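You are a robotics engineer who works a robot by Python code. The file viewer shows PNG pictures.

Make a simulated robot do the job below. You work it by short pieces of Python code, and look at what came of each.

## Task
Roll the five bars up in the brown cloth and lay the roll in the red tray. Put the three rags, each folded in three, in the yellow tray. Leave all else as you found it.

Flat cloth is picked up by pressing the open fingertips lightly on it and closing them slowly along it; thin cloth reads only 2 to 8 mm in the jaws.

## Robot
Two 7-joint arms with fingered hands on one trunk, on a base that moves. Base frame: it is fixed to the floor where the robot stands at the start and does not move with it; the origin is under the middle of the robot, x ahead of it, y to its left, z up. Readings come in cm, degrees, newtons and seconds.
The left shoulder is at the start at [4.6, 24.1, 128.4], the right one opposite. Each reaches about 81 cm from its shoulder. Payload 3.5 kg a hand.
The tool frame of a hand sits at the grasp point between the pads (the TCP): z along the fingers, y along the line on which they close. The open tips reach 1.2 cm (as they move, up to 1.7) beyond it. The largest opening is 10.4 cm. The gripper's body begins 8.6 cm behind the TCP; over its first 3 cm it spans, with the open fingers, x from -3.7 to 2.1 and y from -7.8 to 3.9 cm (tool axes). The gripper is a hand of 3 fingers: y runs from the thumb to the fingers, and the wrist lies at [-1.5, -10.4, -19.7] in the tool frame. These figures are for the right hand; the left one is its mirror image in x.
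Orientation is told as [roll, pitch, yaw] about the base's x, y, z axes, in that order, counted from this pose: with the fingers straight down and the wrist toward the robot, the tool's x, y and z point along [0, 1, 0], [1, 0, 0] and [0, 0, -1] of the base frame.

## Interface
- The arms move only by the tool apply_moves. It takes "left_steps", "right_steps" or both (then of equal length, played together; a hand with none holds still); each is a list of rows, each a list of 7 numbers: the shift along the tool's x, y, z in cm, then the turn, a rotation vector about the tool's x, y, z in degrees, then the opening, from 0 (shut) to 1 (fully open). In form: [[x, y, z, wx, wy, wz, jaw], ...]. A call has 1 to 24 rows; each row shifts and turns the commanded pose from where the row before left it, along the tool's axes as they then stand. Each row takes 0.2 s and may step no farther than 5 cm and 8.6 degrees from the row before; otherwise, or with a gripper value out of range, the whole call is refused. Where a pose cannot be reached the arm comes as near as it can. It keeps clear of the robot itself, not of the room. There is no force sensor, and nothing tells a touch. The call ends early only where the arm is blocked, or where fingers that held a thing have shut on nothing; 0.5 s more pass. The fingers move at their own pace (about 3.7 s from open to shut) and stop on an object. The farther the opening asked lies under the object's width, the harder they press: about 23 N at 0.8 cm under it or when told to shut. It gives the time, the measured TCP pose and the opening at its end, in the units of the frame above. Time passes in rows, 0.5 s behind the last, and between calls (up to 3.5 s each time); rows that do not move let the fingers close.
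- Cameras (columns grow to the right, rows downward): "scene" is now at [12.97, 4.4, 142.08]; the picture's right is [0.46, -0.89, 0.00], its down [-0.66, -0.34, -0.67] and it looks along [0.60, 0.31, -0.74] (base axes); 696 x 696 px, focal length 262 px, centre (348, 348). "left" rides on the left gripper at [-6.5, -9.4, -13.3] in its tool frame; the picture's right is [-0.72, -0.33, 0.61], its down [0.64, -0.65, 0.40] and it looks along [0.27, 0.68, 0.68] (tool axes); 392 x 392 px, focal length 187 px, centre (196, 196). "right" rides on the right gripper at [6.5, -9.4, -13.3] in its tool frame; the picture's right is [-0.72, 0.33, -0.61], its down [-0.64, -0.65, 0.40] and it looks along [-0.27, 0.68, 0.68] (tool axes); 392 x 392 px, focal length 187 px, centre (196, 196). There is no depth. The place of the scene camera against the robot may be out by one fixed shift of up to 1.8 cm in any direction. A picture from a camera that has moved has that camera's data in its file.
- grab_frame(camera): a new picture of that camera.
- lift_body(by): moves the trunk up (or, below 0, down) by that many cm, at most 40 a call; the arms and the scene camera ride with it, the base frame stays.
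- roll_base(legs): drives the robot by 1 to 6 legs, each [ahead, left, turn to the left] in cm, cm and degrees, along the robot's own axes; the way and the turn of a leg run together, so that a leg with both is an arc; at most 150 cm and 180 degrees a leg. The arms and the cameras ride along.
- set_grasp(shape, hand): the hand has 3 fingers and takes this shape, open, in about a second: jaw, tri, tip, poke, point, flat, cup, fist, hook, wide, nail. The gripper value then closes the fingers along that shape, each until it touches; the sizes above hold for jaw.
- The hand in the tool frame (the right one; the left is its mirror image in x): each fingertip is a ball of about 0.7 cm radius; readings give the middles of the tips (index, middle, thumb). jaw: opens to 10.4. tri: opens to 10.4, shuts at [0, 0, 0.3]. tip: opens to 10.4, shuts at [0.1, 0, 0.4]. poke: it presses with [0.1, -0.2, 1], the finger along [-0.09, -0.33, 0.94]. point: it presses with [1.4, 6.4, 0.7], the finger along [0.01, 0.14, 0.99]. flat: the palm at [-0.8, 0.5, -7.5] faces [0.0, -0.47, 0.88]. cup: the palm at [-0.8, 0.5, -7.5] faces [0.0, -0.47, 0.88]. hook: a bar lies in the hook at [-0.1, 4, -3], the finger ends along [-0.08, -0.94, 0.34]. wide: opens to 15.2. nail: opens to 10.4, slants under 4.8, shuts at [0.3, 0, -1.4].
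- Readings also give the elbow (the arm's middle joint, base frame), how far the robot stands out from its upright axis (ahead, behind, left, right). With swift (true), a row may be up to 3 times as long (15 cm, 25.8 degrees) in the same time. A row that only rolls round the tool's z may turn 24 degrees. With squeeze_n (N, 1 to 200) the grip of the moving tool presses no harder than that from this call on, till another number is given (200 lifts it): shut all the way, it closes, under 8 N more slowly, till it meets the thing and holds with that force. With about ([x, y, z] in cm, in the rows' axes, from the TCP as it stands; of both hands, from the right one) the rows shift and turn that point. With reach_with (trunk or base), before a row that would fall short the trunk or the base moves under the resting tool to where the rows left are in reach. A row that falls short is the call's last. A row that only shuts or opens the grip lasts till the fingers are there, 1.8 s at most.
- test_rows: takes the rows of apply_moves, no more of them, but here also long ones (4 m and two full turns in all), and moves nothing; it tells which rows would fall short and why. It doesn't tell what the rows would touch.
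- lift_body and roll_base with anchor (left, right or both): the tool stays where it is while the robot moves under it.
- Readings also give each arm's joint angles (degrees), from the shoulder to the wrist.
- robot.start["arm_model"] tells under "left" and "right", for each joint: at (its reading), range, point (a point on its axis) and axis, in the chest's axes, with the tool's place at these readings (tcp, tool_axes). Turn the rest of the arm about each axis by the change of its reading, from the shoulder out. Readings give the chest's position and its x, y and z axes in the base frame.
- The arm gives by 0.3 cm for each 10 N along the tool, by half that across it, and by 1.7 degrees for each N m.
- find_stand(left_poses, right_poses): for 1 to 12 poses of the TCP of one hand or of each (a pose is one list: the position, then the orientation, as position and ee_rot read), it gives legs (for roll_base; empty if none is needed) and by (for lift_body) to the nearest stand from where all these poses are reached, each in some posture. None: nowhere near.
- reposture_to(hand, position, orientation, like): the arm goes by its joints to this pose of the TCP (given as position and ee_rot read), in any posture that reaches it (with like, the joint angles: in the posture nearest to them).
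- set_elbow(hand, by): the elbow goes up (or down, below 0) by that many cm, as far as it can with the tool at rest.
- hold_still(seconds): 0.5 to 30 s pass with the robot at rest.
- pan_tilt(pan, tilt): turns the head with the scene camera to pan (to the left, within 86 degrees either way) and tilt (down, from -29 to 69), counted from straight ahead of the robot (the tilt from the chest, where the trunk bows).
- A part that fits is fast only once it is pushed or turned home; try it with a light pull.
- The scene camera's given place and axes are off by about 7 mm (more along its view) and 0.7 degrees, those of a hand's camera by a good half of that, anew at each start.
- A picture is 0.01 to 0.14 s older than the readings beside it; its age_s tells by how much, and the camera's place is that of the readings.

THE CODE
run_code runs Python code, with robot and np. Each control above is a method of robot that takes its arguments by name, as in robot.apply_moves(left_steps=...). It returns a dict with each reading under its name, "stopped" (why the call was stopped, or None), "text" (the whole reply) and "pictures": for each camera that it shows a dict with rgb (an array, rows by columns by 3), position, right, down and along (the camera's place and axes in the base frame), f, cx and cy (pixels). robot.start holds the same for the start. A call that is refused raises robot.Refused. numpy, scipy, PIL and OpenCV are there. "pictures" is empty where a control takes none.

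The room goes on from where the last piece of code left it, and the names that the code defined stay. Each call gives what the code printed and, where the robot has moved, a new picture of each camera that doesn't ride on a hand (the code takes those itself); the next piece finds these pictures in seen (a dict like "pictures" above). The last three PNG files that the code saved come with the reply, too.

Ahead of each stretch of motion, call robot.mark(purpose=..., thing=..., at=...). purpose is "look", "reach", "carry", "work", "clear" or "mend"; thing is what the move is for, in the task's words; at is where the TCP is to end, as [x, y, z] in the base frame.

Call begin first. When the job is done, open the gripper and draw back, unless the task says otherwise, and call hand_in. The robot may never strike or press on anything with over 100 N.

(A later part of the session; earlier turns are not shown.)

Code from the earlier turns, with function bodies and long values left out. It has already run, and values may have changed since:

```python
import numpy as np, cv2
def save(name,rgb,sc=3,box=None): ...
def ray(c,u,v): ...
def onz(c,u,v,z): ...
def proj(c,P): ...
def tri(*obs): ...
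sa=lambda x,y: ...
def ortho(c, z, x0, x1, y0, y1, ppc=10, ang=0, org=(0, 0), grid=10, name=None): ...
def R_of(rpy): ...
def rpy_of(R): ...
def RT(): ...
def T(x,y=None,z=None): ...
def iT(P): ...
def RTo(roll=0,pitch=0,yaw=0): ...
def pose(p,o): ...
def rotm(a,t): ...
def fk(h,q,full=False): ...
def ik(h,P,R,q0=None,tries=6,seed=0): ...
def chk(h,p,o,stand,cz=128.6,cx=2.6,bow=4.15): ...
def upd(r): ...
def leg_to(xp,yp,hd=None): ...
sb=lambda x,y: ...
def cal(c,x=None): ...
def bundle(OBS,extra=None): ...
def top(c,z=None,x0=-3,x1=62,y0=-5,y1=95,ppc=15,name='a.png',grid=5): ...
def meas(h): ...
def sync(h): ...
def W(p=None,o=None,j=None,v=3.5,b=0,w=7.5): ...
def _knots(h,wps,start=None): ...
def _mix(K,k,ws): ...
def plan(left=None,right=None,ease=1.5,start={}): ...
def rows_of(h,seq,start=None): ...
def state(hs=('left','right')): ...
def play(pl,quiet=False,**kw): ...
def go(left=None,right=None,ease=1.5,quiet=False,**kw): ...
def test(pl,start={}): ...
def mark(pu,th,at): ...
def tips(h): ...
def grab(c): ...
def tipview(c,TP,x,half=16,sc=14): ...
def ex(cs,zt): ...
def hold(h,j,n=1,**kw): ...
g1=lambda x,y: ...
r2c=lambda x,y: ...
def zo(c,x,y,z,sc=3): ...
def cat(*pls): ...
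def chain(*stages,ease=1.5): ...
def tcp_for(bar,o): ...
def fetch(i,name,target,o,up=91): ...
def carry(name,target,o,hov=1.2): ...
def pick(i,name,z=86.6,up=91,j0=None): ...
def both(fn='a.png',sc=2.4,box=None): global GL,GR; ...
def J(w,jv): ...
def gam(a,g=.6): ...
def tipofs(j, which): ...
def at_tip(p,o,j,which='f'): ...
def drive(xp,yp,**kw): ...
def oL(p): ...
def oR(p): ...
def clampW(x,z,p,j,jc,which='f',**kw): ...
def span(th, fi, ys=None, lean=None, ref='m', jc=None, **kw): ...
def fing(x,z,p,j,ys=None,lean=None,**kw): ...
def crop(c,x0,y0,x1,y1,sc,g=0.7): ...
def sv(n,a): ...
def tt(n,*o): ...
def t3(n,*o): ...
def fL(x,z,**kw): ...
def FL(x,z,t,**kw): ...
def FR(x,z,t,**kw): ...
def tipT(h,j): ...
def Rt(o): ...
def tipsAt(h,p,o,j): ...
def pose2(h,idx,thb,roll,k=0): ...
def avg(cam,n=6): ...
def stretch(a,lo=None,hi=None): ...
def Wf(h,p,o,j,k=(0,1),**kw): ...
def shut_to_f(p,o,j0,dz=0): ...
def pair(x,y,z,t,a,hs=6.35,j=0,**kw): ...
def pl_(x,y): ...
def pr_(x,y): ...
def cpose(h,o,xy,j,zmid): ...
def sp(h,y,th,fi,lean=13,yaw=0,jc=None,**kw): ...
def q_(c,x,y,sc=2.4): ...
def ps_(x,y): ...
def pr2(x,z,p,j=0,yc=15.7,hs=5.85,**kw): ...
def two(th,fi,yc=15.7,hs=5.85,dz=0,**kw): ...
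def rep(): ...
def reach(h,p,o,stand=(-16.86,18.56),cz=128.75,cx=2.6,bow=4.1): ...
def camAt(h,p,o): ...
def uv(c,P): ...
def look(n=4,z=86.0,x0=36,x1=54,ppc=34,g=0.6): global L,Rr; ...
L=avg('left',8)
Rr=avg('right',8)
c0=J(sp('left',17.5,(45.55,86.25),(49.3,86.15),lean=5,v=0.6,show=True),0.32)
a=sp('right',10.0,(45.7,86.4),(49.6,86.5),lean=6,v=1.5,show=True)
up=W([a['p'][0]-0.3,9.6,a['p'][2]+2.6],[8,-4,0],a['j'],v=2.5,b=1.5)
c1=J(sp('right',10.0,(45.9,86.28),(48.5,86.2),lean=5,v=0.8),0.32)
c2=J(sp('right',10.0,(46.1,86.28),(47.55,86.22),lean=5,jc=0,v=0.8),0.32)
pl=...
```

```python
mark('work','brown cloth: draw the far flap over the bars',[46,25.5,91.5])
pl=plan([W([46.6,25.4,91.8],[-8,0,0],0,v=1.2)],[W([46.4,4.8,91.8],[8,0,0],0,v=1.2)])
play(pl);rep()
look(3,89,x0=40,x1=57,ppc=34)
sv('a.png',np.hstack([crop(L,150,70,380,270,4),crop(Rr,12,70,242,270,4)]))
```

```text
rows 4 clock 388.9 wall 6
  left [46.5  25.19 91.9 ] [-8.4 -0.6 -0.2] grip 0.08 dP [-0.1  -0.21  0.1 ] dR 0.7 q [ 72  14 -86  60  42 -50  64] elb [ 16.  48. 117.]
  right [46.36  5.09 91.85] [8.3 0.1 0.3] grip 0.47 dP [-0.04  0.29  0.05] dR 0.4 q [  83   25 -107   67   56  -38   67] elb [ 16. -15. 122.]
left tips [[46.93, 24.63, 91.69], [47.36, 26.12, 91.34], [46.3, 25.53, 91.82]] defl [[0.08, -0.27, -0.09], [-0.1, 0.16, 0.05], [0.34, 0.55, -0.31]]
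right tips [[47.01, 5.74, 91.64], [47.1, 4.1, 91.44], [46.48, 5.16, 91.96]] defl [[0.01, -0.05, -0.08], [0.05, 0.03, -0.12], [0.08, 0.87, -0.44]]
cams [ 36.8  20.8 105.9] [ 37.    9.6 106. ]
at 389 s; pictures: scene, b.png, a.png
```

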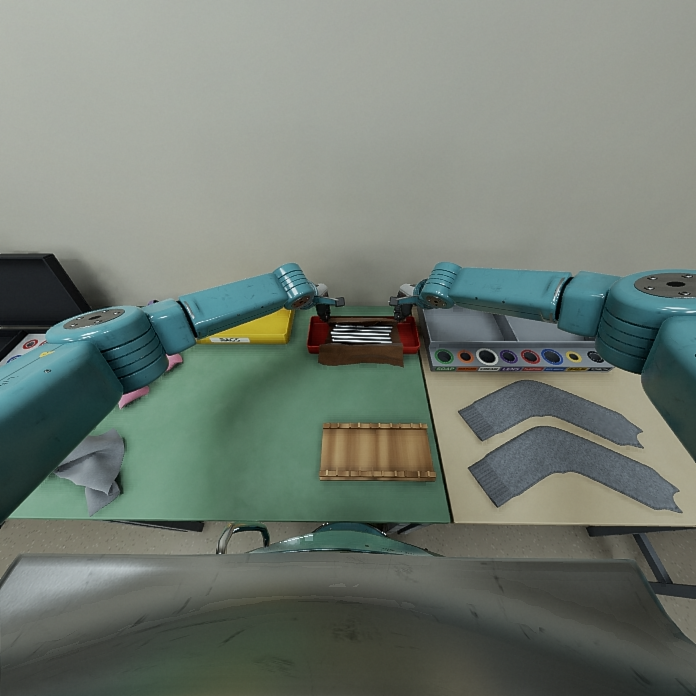

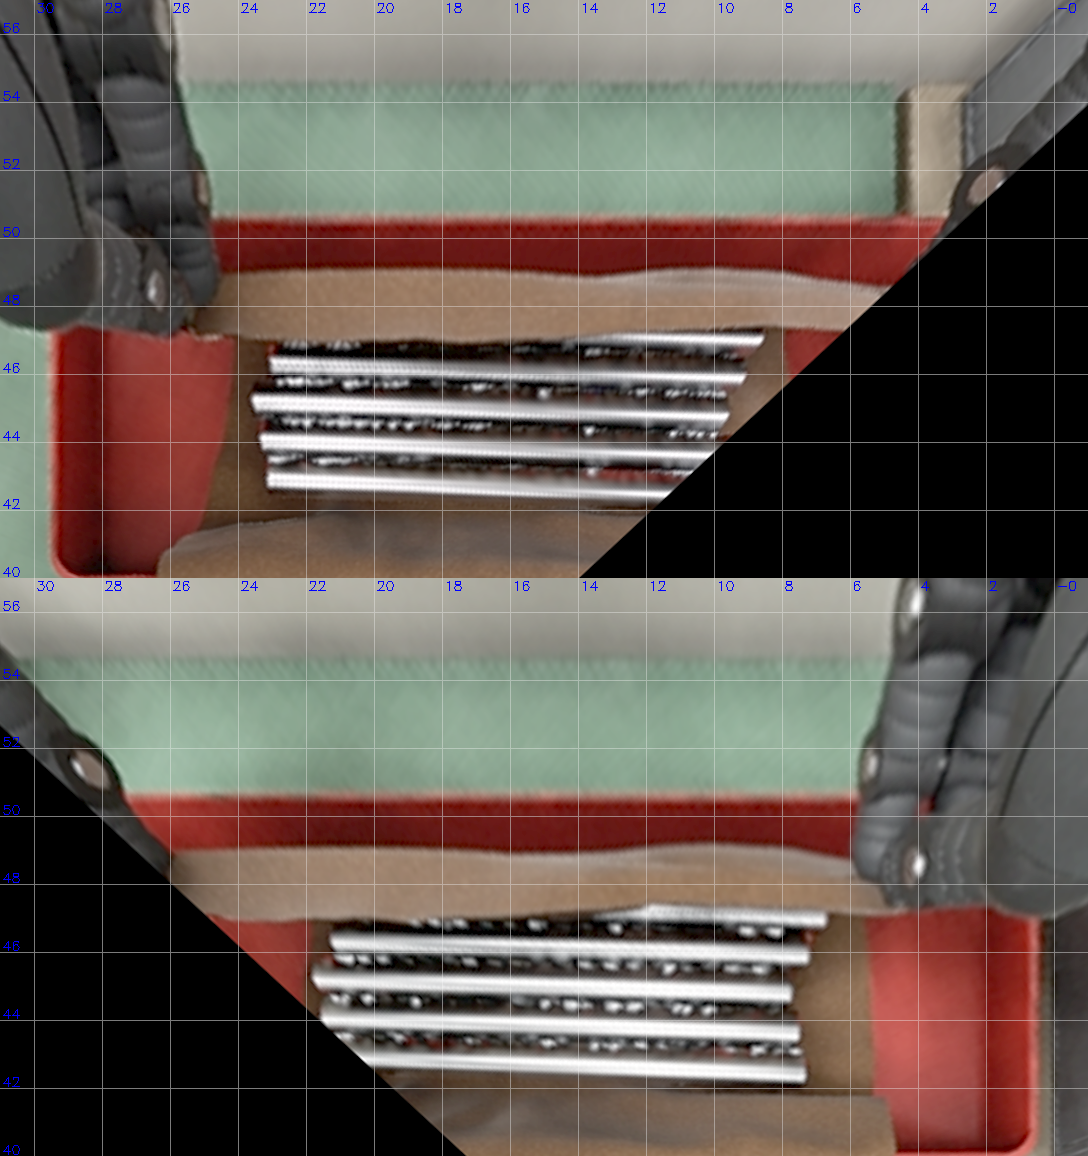

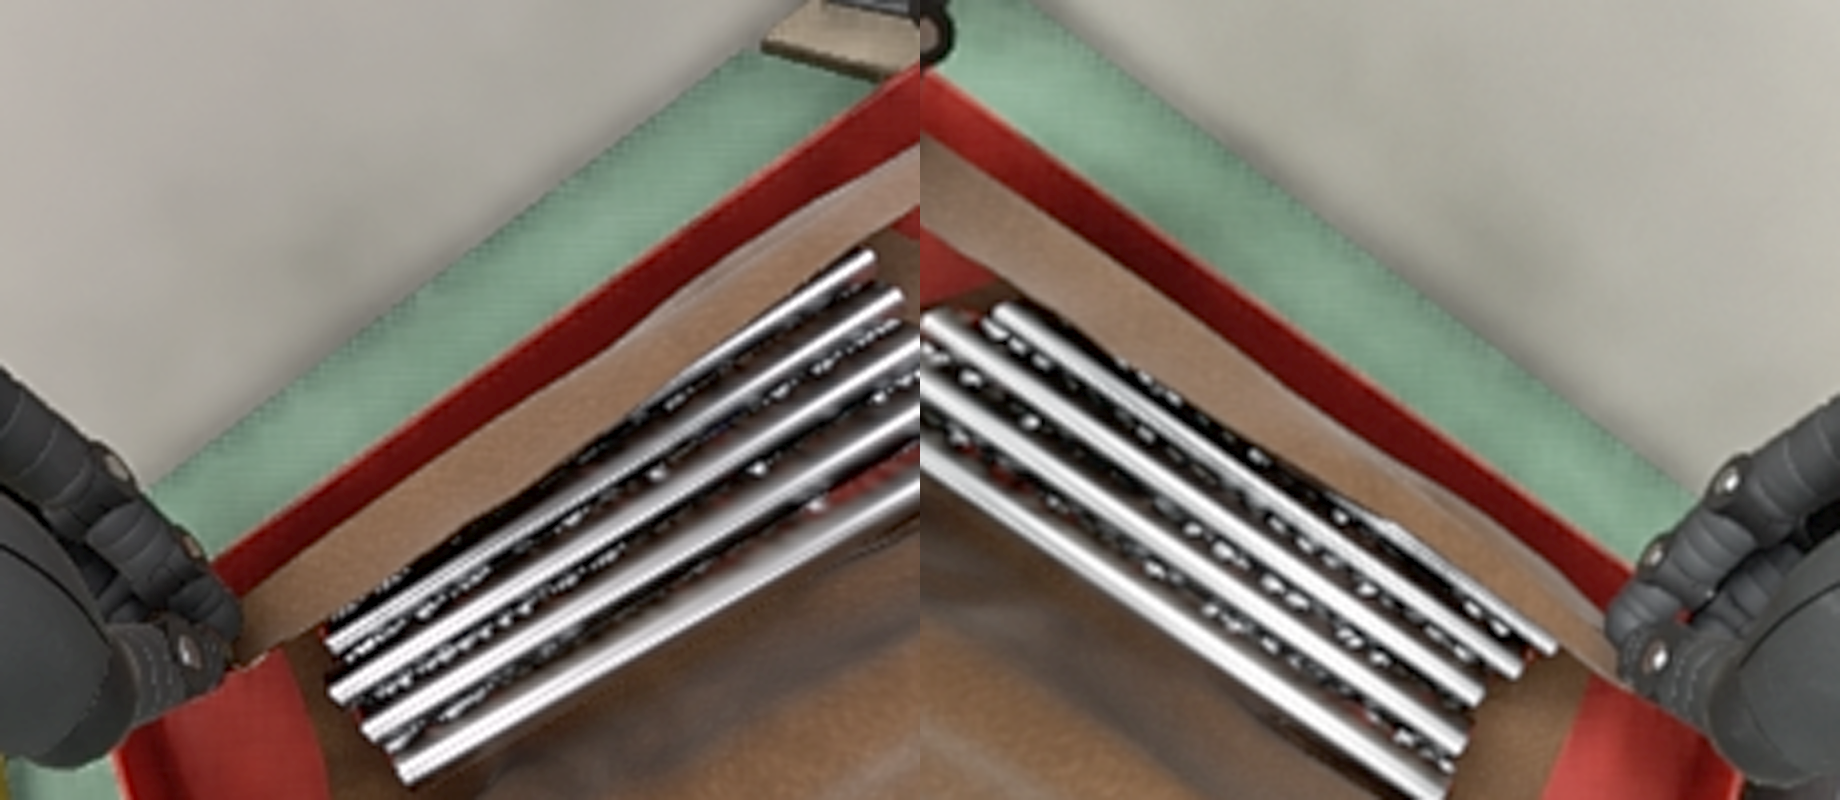

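```python
pl=plan([W([44.9,25.05,91.0],[-8,6,0],0,v=1.2,b=1),W([43.6,25.05,88.4],[-8,12,0],0,v=1.2)],
        [W([44.6,5.2,91.0],[8,6,0],0,v=1.2,b=1),W([43.2,5.2,88.4],[8,12,0],0,v=1.2)])
play(pl);rep()
look(3,86.6,x0=38,x1=55,ppc=34)
sv('a.png',np.hstack([crop(L,150,70,380,270,4),crop(Rr,12,70,242,270,4)]))
```

```text
rows 6 clock 391.0 wall 8
  left [43.55 25.13 88.44] [-8.2 11.2 -0.1] grip 0.08 dP [-0.05  0.08  0.04] dR 0.8 q [ 70  10 -84  52  54 -54  53] elb [ 16.  46. 117.]
  right [43.23  5.29 88.41] [ 8.3 11.7  0.2] grip 0.47 dP [0.03 0.09 0.01] dR 0.4 q [  80   22 -105   61   72  -43   54] elb [ 16. -13. 121.]
left tips [[43.93, 24.58, 88.15], [44.29, 26.06, 87.72], [43.34, 25.47, 88.4]] defl [[0.08, -0.27, -0.09], [-0.1, 0.16, 0.05], [0.34, 0.55, -0.31]]
right tips [[43.82, 5.94, 88.07], [43.87, 4.29, 87.86], [43.37, 5.36, 88.49]] defl [[0.01, -0.05, -0.08], [0.05, 0.03, -0.12], [0.08, 0.87, -0.44]]
cams [ 37.   20.6 104. ] [ 36.9   9.9 104.2]
at 391 s; pictures: scene, b.png, a.png
```

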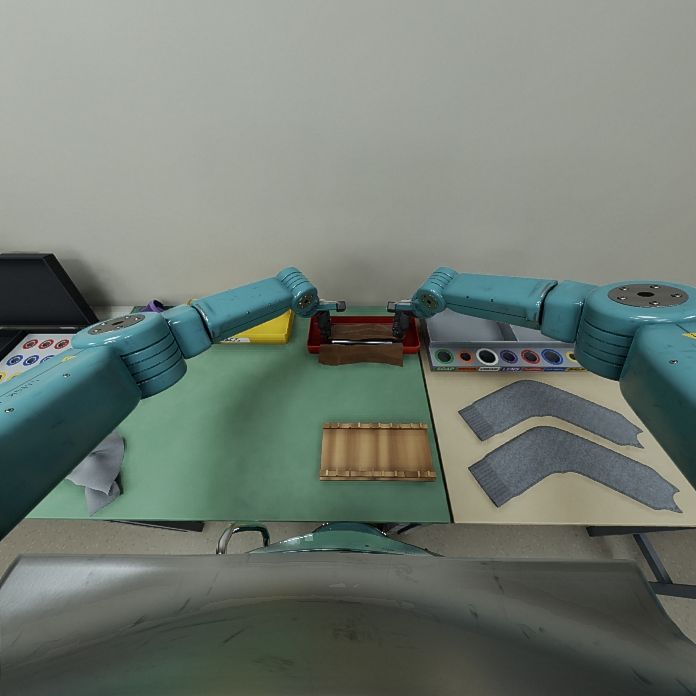

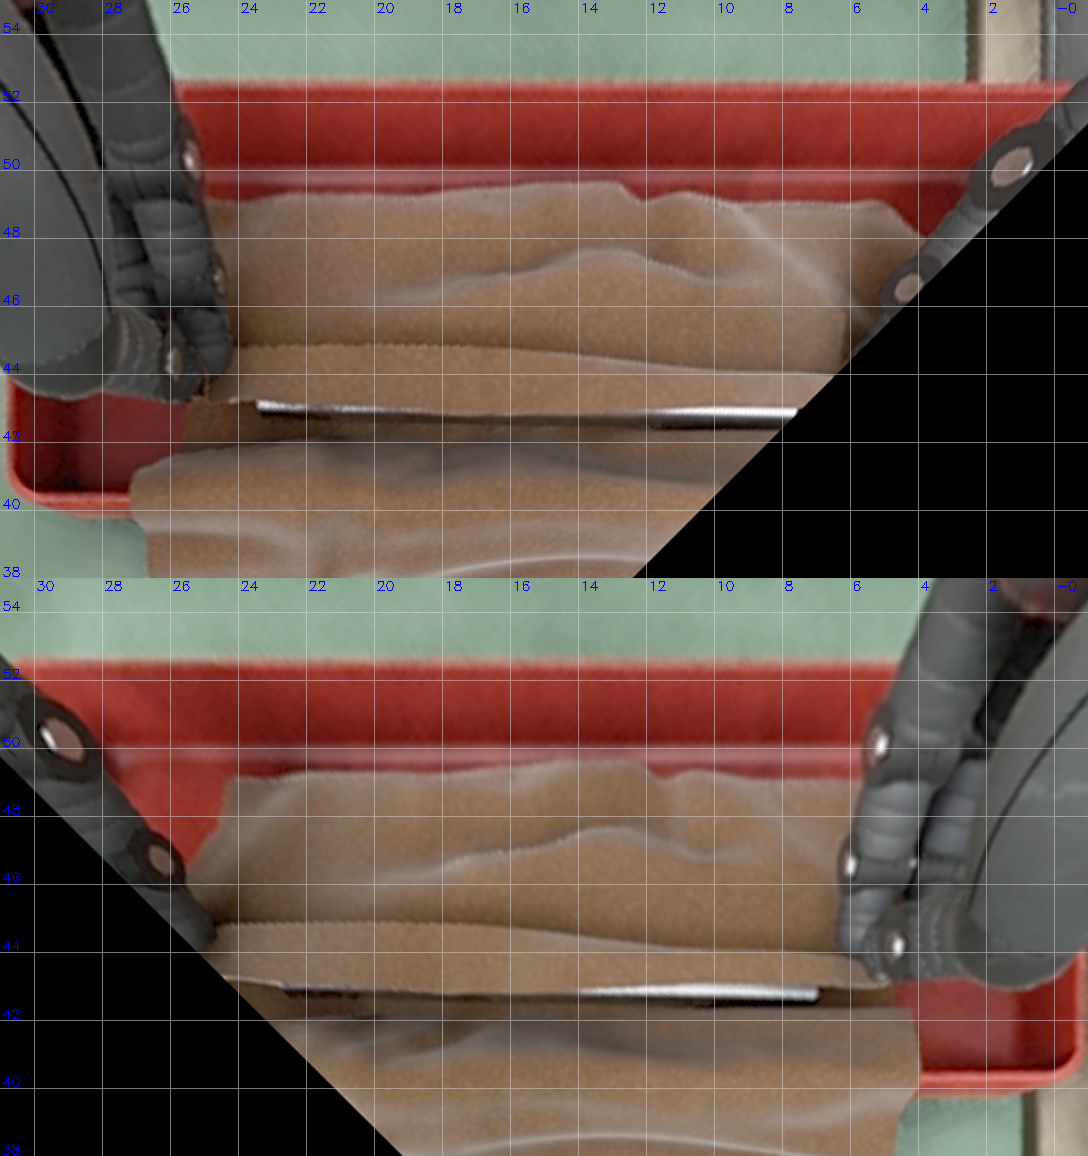

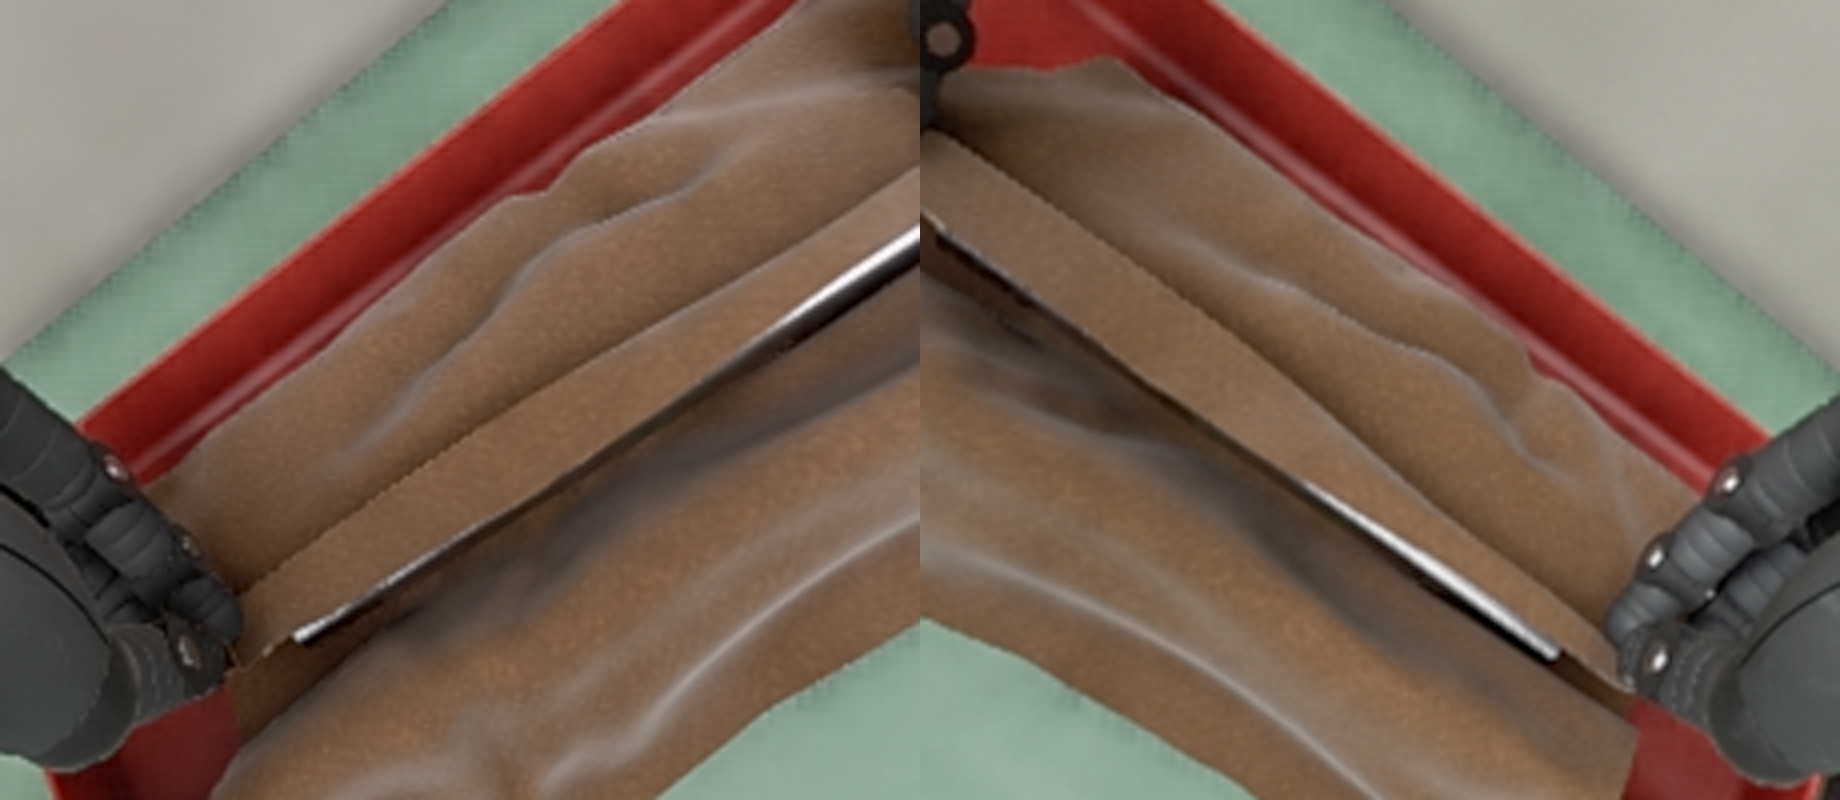

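```python
pl=plan([W([42.5,25.25,88.3],[-8,15,0],0,v=0.8,b=0.5),W([42.5,25.25,87.9],[-8,17,0],0,v=0.8)],
        [W([42.1,5.05,88.3],[8,15,0],0,v=0.8,b=0.5),W([42.2,5.05,87.9],[8,17,0],0,v=0.8)])
play(pl);rep()
look(3,86.2,x0=38,x1=55,ppc=34)
sv('a.png',np.hstack([crop(L,150,70,380,270,4),crop(Rr,12,70,242,270,4)]))
```

```text
rows 4 clock 392.4 wall 6
  left [42.41 25.23 87.89] [-8.3 16.3 -0.3] grip 0.08 dP [-0.09 -0.02 -0.01] dR 0.8 q [ 70   8 -82  48  60 -57  48] elb [ 16.  45. 116.]
  right [42.18  5.21 87.94] [ 8.3 16.9  0.3] grip 0.47 dP [-0.02  0.16  0.04] dR 0.4 q [  79   21 -104   57   79  -47   47] elb [ 16. -13. 120.]
left tips [[42.76, 24.67, 87.57], [43.08, 26.15, 87.1], [42.2, 25.56, 87.87]] defl [[0.08, -0.27, -0.09], [-0.1, 0.16, 0.05], [0.34, 0.55, -0.31]]
right tips [[42.74, 5.86, 87.55], [42.76, 4.21, 87.34], [42.32, 5.28, 88.01]] defl [[0.01, -0.05, -0.08], [0.05, 0.03, -0.12], [0.08, 0.87, -0.44]]
cams [ 37.2  20.8 104. ] [ 37.3   9.8 104.2]
at 392 s; pictures: scene, b.png, a.png
```

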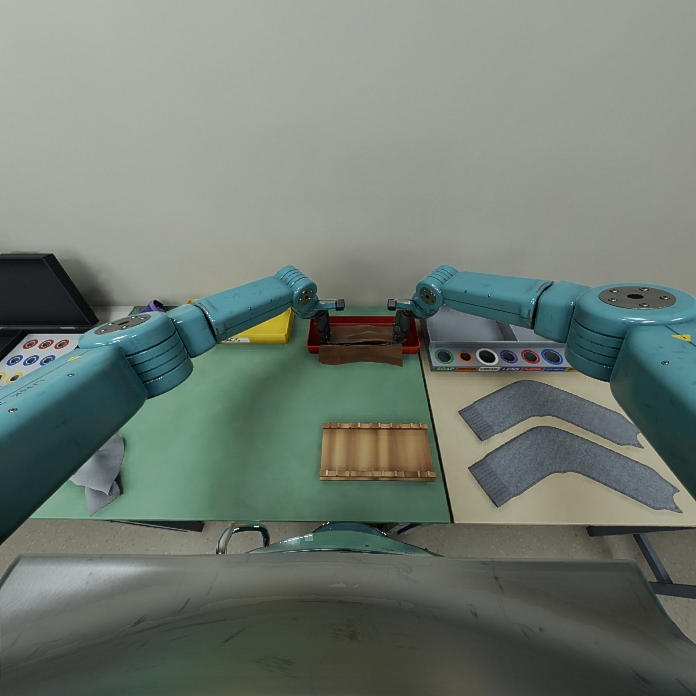

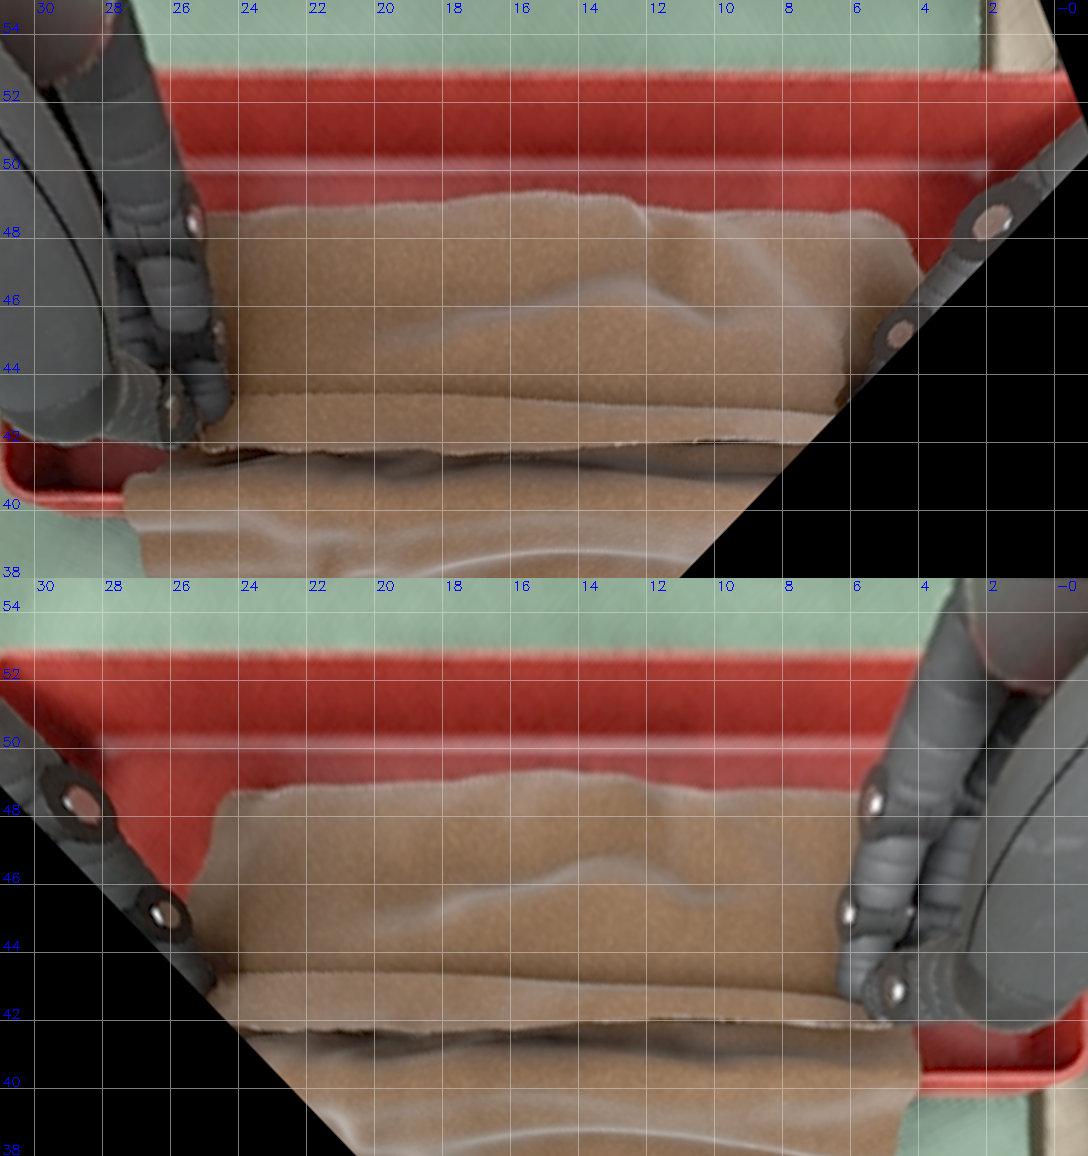

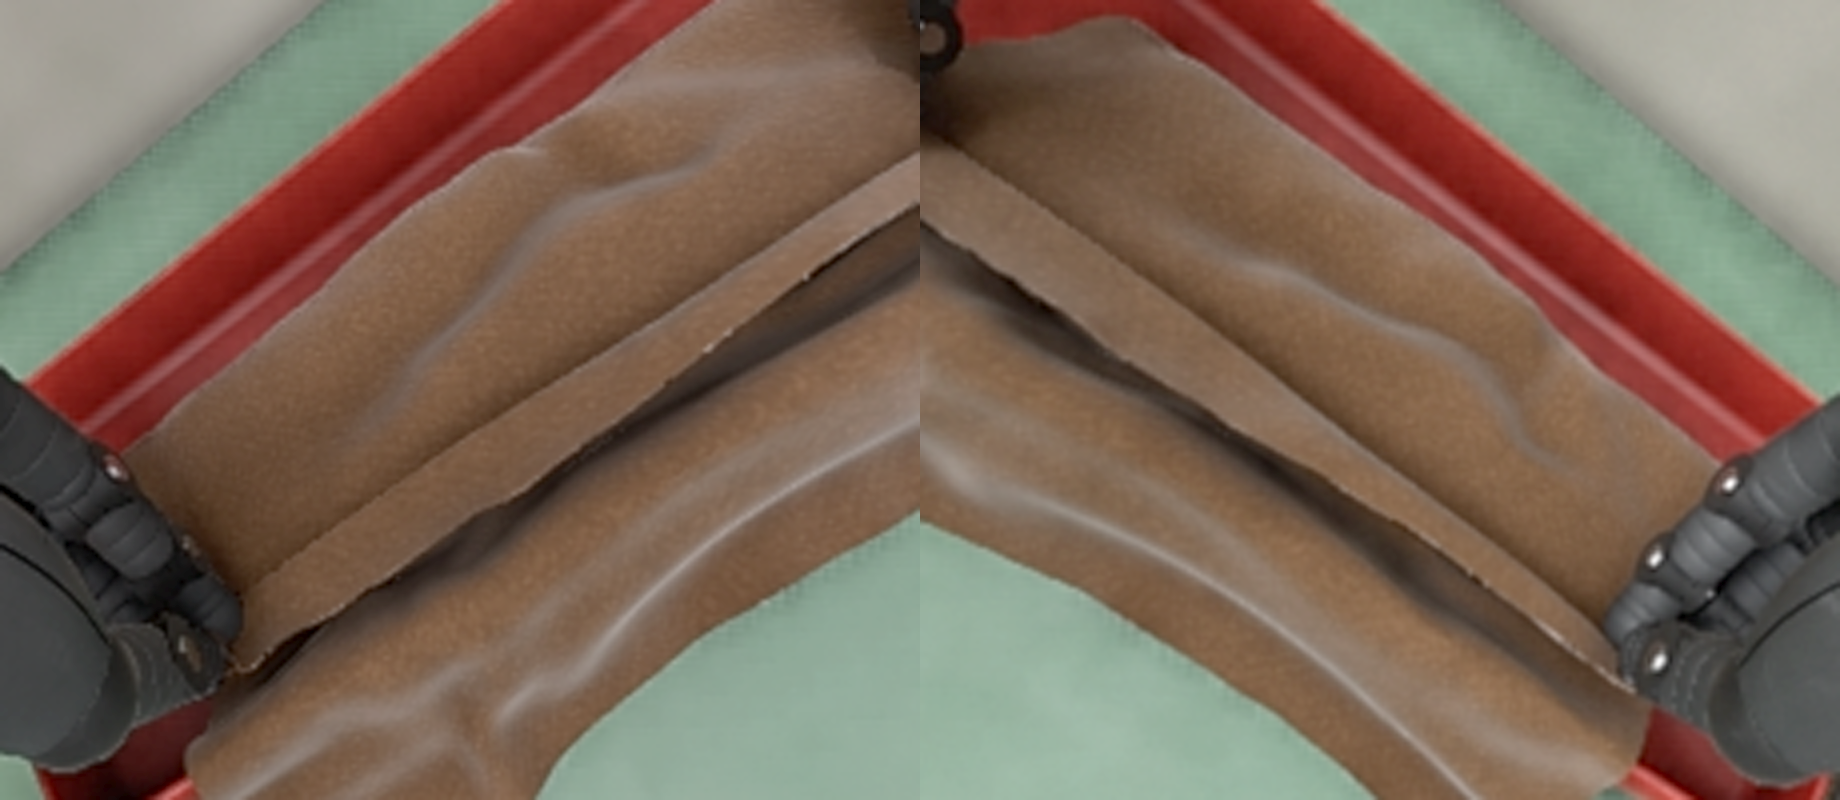

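```python
mark('work','brown cloth: tuck the inner end behind the bars',[42.8,25.2,86.3])
aL=W([42.85,25.2,86.35],[-8,20,0],0,v=0.7);aR=W([42.55,5.1,86.35],[8,20,0],0,v=0.7)
pl=plan([aL],[aR]);test(pl)
play(pl);rep()
look(3,86.2,x0=38,x1=55,ppc=34)
sv('a.png',np.hstack([crop(L,150,70,380,270,4),crop(Rr,12,70,242,270,4)]))
```

```text
4 rows: every row is in reach
left fingertips at the last pose, as now bent (base frame): [[89.8, 37.4, 86.0], [89.6, 38.9, 85.6], [89.0, 38.0, 86.4]]
right fingertips at the last pose, as now bent (base frame): [[95.4, 19.3, 85.9], [95.8, 17.6, 85.8], [95.1, 18.6, 86.4]]
rows 4 clock 393.5 wall 4
  left [42.78 25.14 86.63] [-8.4 19.1 -0.5] grip 0.08 dP [-0.07 -0.06  0.28] dR 1.0 q [ 70   2 -80  34  64 -56  38] elb [ 15.  42. 117.]
  right [42.53  5.28 86.67] [ 8.2 19.8  0.2] grip 0.47 dP [-0.02  0.18  0.32] dR 0.3 q [  77   16 -101   46   84  -49   38] elb [ 16. -10. 119.]
left tips [[43.12, 24.59, 86.29], [43.42, 26.07, 85.81], [42.57, 25.48, 86.62]] defl [[0.08, -0.27, -0.09], [-0.1, 0.16, 0.05], [0.34, 0.55, -0.31]]
right tips [[43.07, 5.93, 86.25], [43.09, 4.28, 86.04], [42.68, 5.35, 86.73]] defl [[0.01, -0.05, -0.08], [0.05, 0.03, -0.12], [0.08, 0.87, -0.44]]
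cams [ 38.4  20.7 103. ] [ 38.5   9.9 103.2]
at 393 s; pictures: scene, b.png, a.png
```

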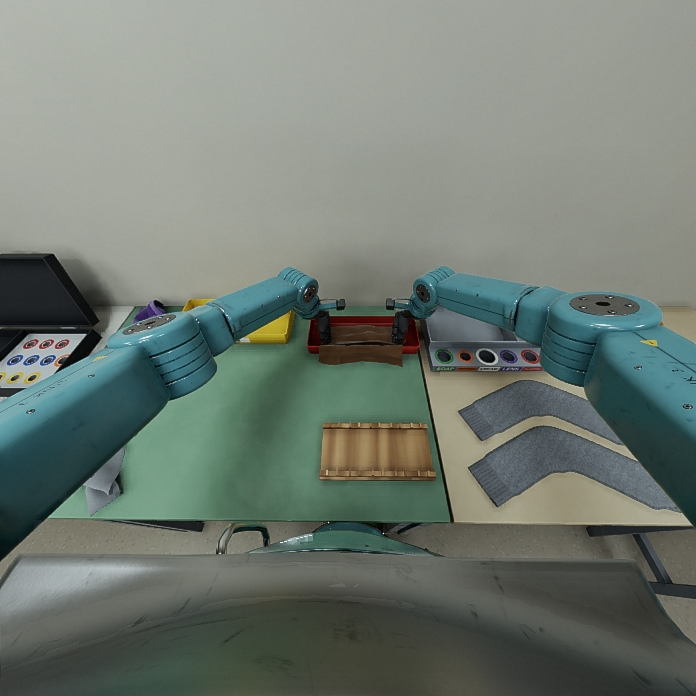

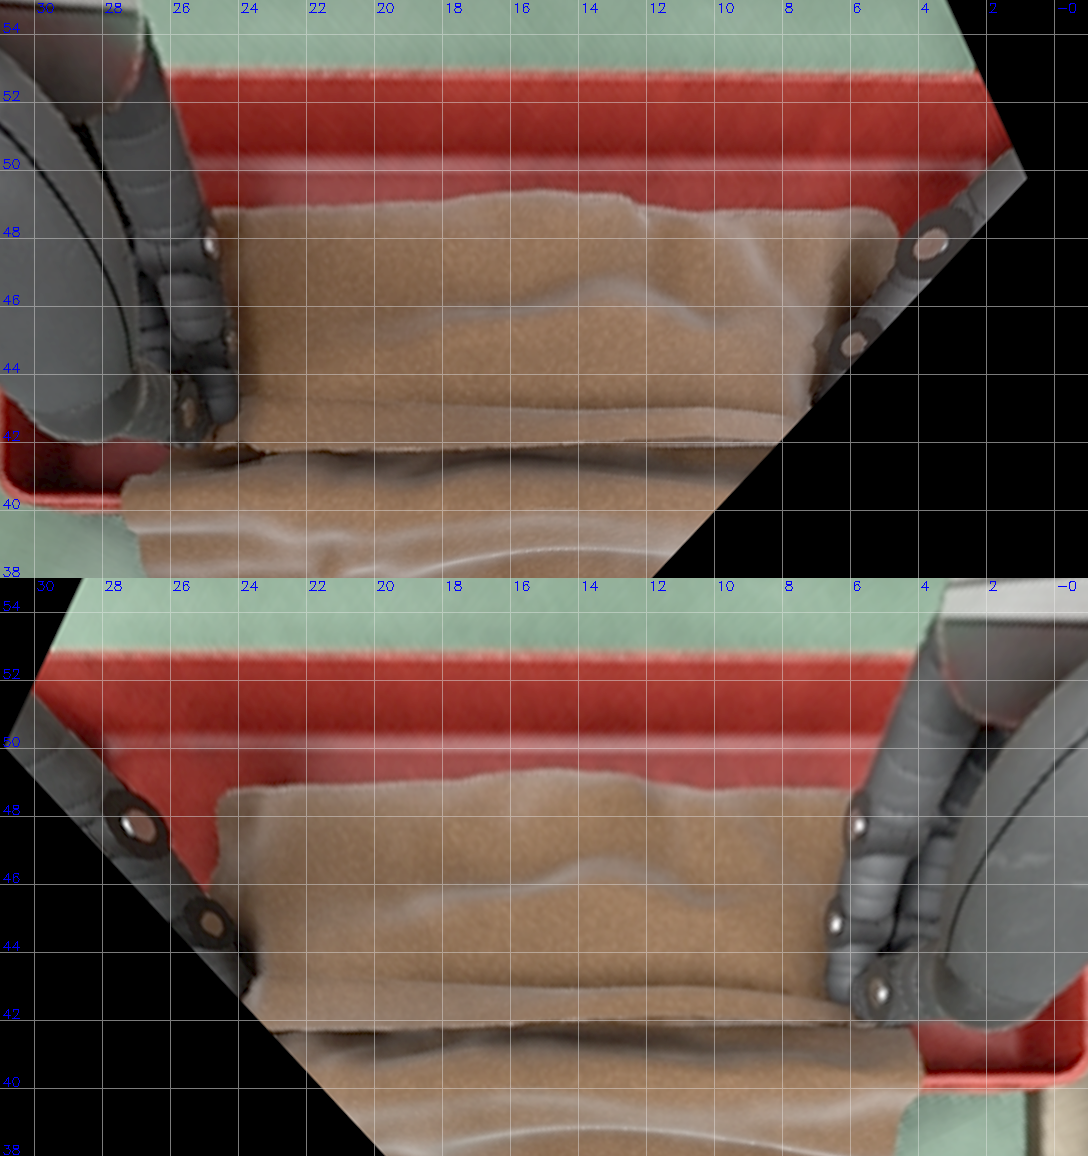

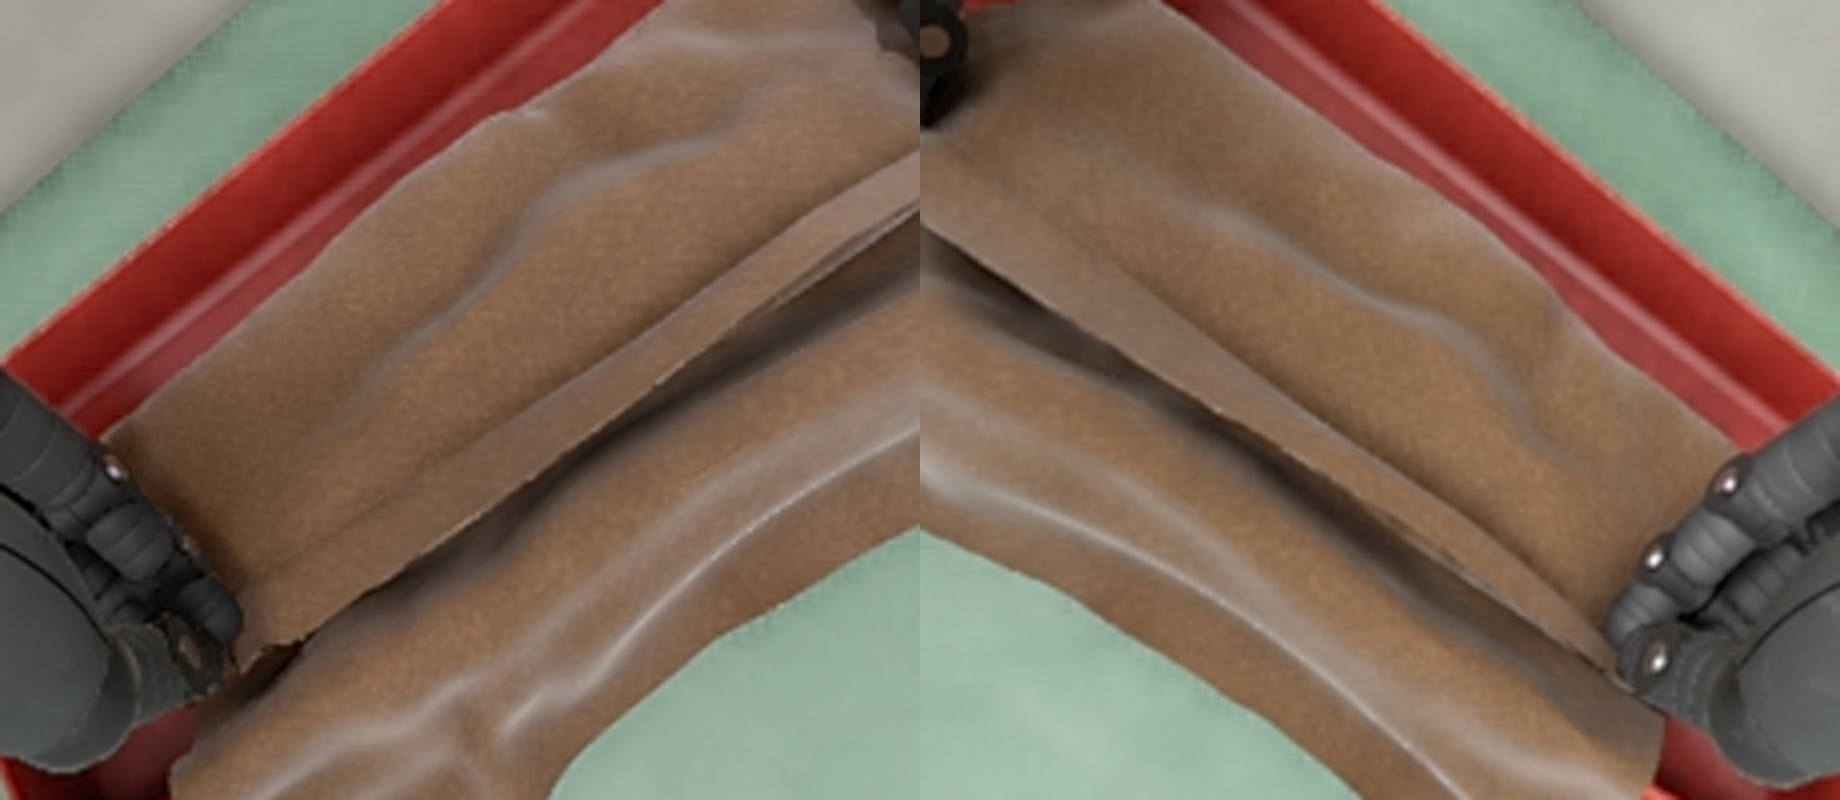

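```python
mark('reach','brown cloth: the tail corners',[36,25,90.5])
pl=chain(dict(left=[J(W([43.3,25.3,86.5],[-8,18,0],1.4,v=1),0.6)],right=[J(W([43.0,5.0,86.5],[8,18,0],1.4,v=1),0.6)],ease=0.5),
 dict(left=[W([43.6,25.8,89.3],[-8,14,0],1.8,v=1.3,b=1.5),W([40.5,25.6,91.5],[-5,8,0],2.8,v=2,b=2),W([36.5,25.0,90.5],[-3,0,0],3.6,v=2)],
      right=[W([43.3,4.5,89.3],[8,14,0],1.8,v=1.3,b=1.5),W([40.5,5,91.5],[5,8,0],2.8,v=2,b=2),W([36.5,5.6,90.5],[3,0,0],3.6,v=2)]))
play(pl);rep()
look(4,86.0,x0=30,x1=54,ppc=28)
sv('a.png',np.hstack([crop(L,130,70,392,330,3.5),crop(Rr,0,70,262,330,3.5)]))
```

```text
rows 11 clock 396.1 wall 11
  left [36.4  25.1  90.45] [-3.3 -0.7 -0. ] grip 3.55 dP [-0.1   0.1  -0.05] dR 0.8 q [ 70  22 -92  90  29 -66  83] elb [ 14.  52. 116.]
  right [36.46  5.66 90.56] [ 2.9 -0.3 -0.3] grip 3.55 dP [-0.04  0.06  0.06] dR 0.4 q [  84   33 -112   96   35  -54   92] elb [ 14. -19. 123.]
left tips [[38.83, 24.48, 90.12], [38.97, 26.16, 90.05], [33.76, 25.08, 90.09]] defl [[0.0, -0.08, 0.01], [-0.02, 0.06, -0.01], [0.0, -0.1, -0.01]]
right tips [[38.94, 6.43, 90.19], [38.95, 4.62, 90.05], [33.86, 5.56, 90.25]] defl [[0.16, -0.03, 0.04], [0.05, -0.01, 0.09], [-0.13, -0.05, -0.05]]
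cams [ 26.7  19.4 103.9] [ 27.   11.6 104.2]
at 396 s; pictures: scene, b.png, a.png
```

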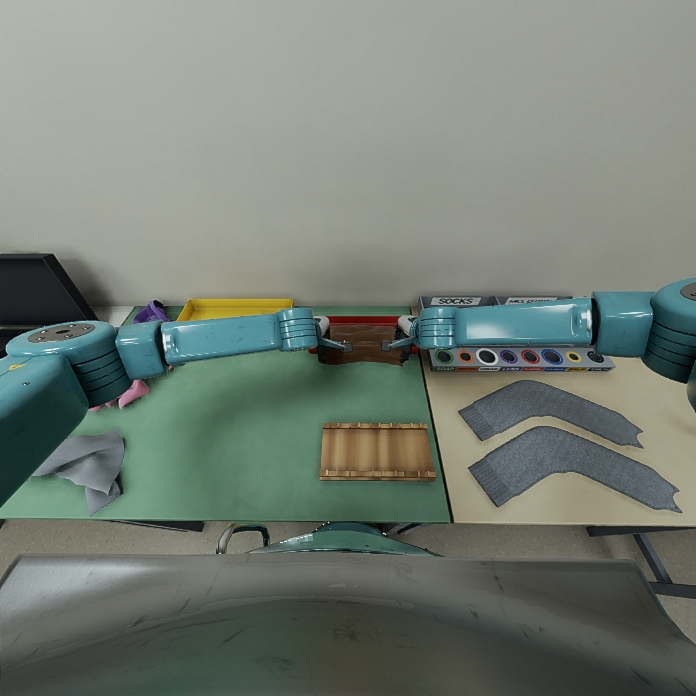

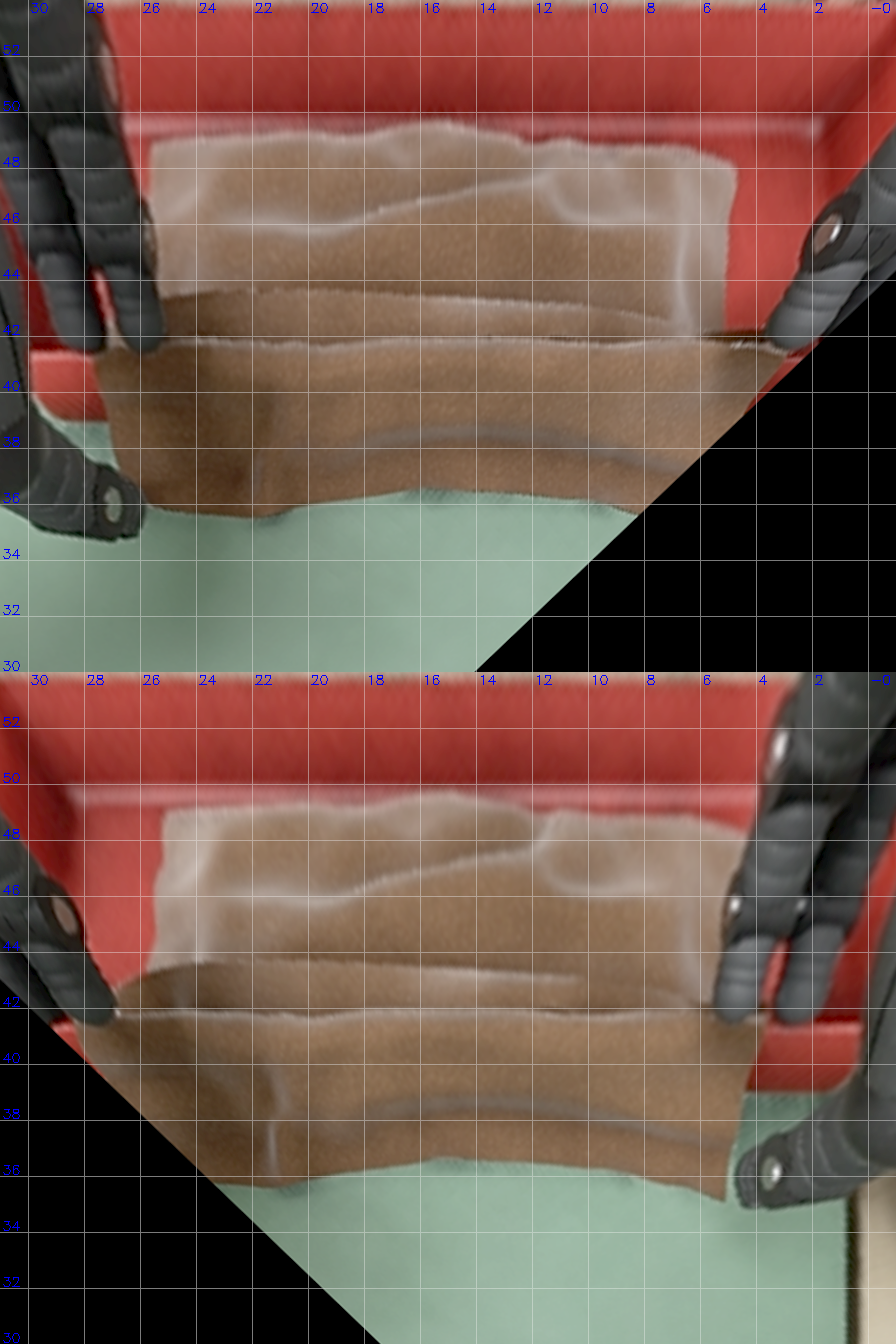

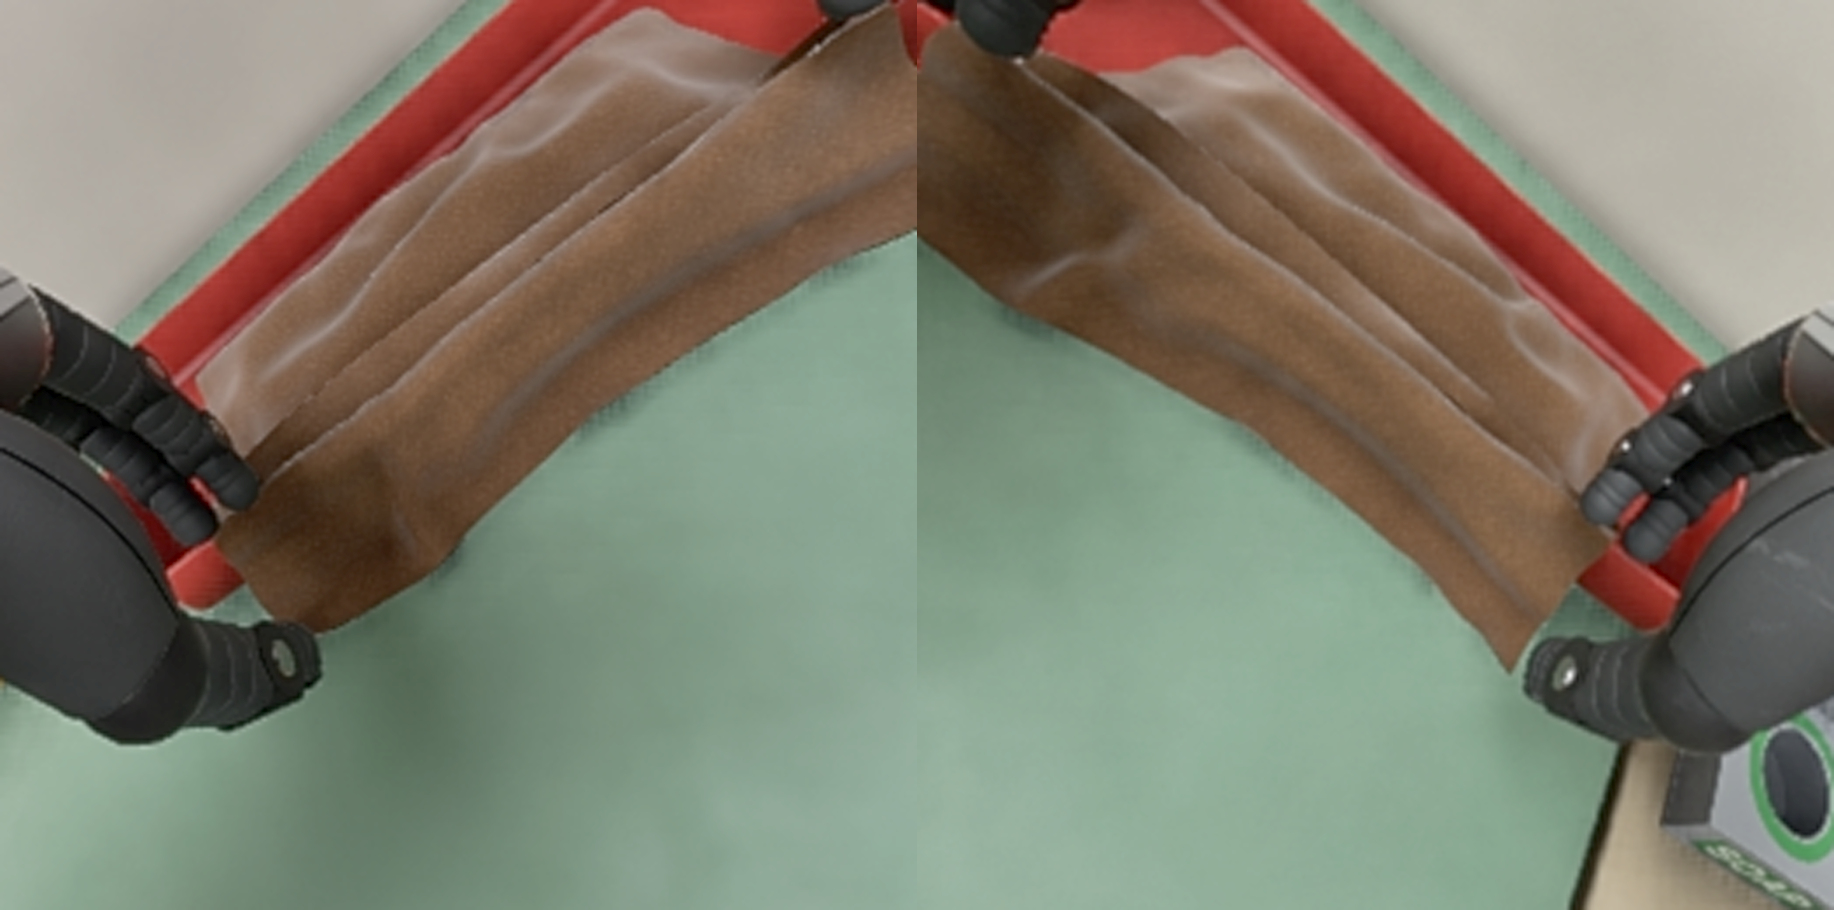

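```python
mark('work','brown cloth: tuck the inner end behind the bars',[39,21.3,86.5])
u=two((36.9,90.3),(42.6,89.0),yc=15.3,hs=5.9,v=2.5,b=1.0)
d1=two((36.6,88.3),(42.35,86.7),yc=15.3,hs=5.9,v=1.2,b=0.3)
d2=two((36.3,86.9),(42.1,85.35),yc=15.3,hs=5.9,v=0.7,show=True)
for w in (u,d1,d2):
    w[0]['p'][0]+=0.15;w[1]['p'][0]-=0.1
pl=plan([u[0],d1[0],d2[0]],[u[1],d1[1],d2[1]]);test(pl)
play(pl);rep()
look(4,86.0,x0=36,x1=54,ppc=34)
sv('a.png',np.hstack([crop(L,130,70,392,300,3.5),crop(Rr,0,70,262,300,3.5)]))
```

```text
left [39.32 86.58 12.23  4.55]
right [39.32 86.58 12.23  4.55]
8 rows: every row is in reach
left fingertips at the last pose, as now bent (base frame): [[89.8, 33.0, 85.8], [89.2, 34.6, 85.4], [84.8, 32.1, 86.8]]
right fingertips at the last pose, as now bent (base frame): [[92.6, 23.0, 85.9], [93.1, 21.3, 85.5], [88.1, 20.8, 86.9]]
rows 8 clock 398.3 wall 7
  left [39.48 21.18 87.04] [-13.4  11.   -0.3] grip 4.45 dP [ 0.01 -0.02  0.46] dR 1.3 q [ 67  12 -86  63  50 -52  66] elb [ 15.  47. 115.]
  right [39.28  9.54 87.06] [13.1 11.7 -0. ] grip 4.41 dP [0.06 0.14 0.48] dR 0.5 q [  80   23 -110   71   65  -39   71] elb [ 16. -14. 121.]
left tips [[42.37, 20.51, 86.24], [41.96, 22.19, 85.99], [36.36, 21.17, 87.35]] defl [[0.02, 0.02, 0.0], [0.03, -0.34, -0.08], [0.05, -0.1, -0.05]]
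right tips [[42.08, 10.22, 86.21], [41.73, 8.55, 85.99], [36.33, 9.58, 87.33]] defl [[0.0, -0.06, 0.03], [0.01, -0.36, -0.07], [-0.04, 0.07, -0.01]]
cams [ 32.9  18.  103. ] [ 33.   13.  103.1]
at 398 s; pictures: scene, b.png, a.png
```

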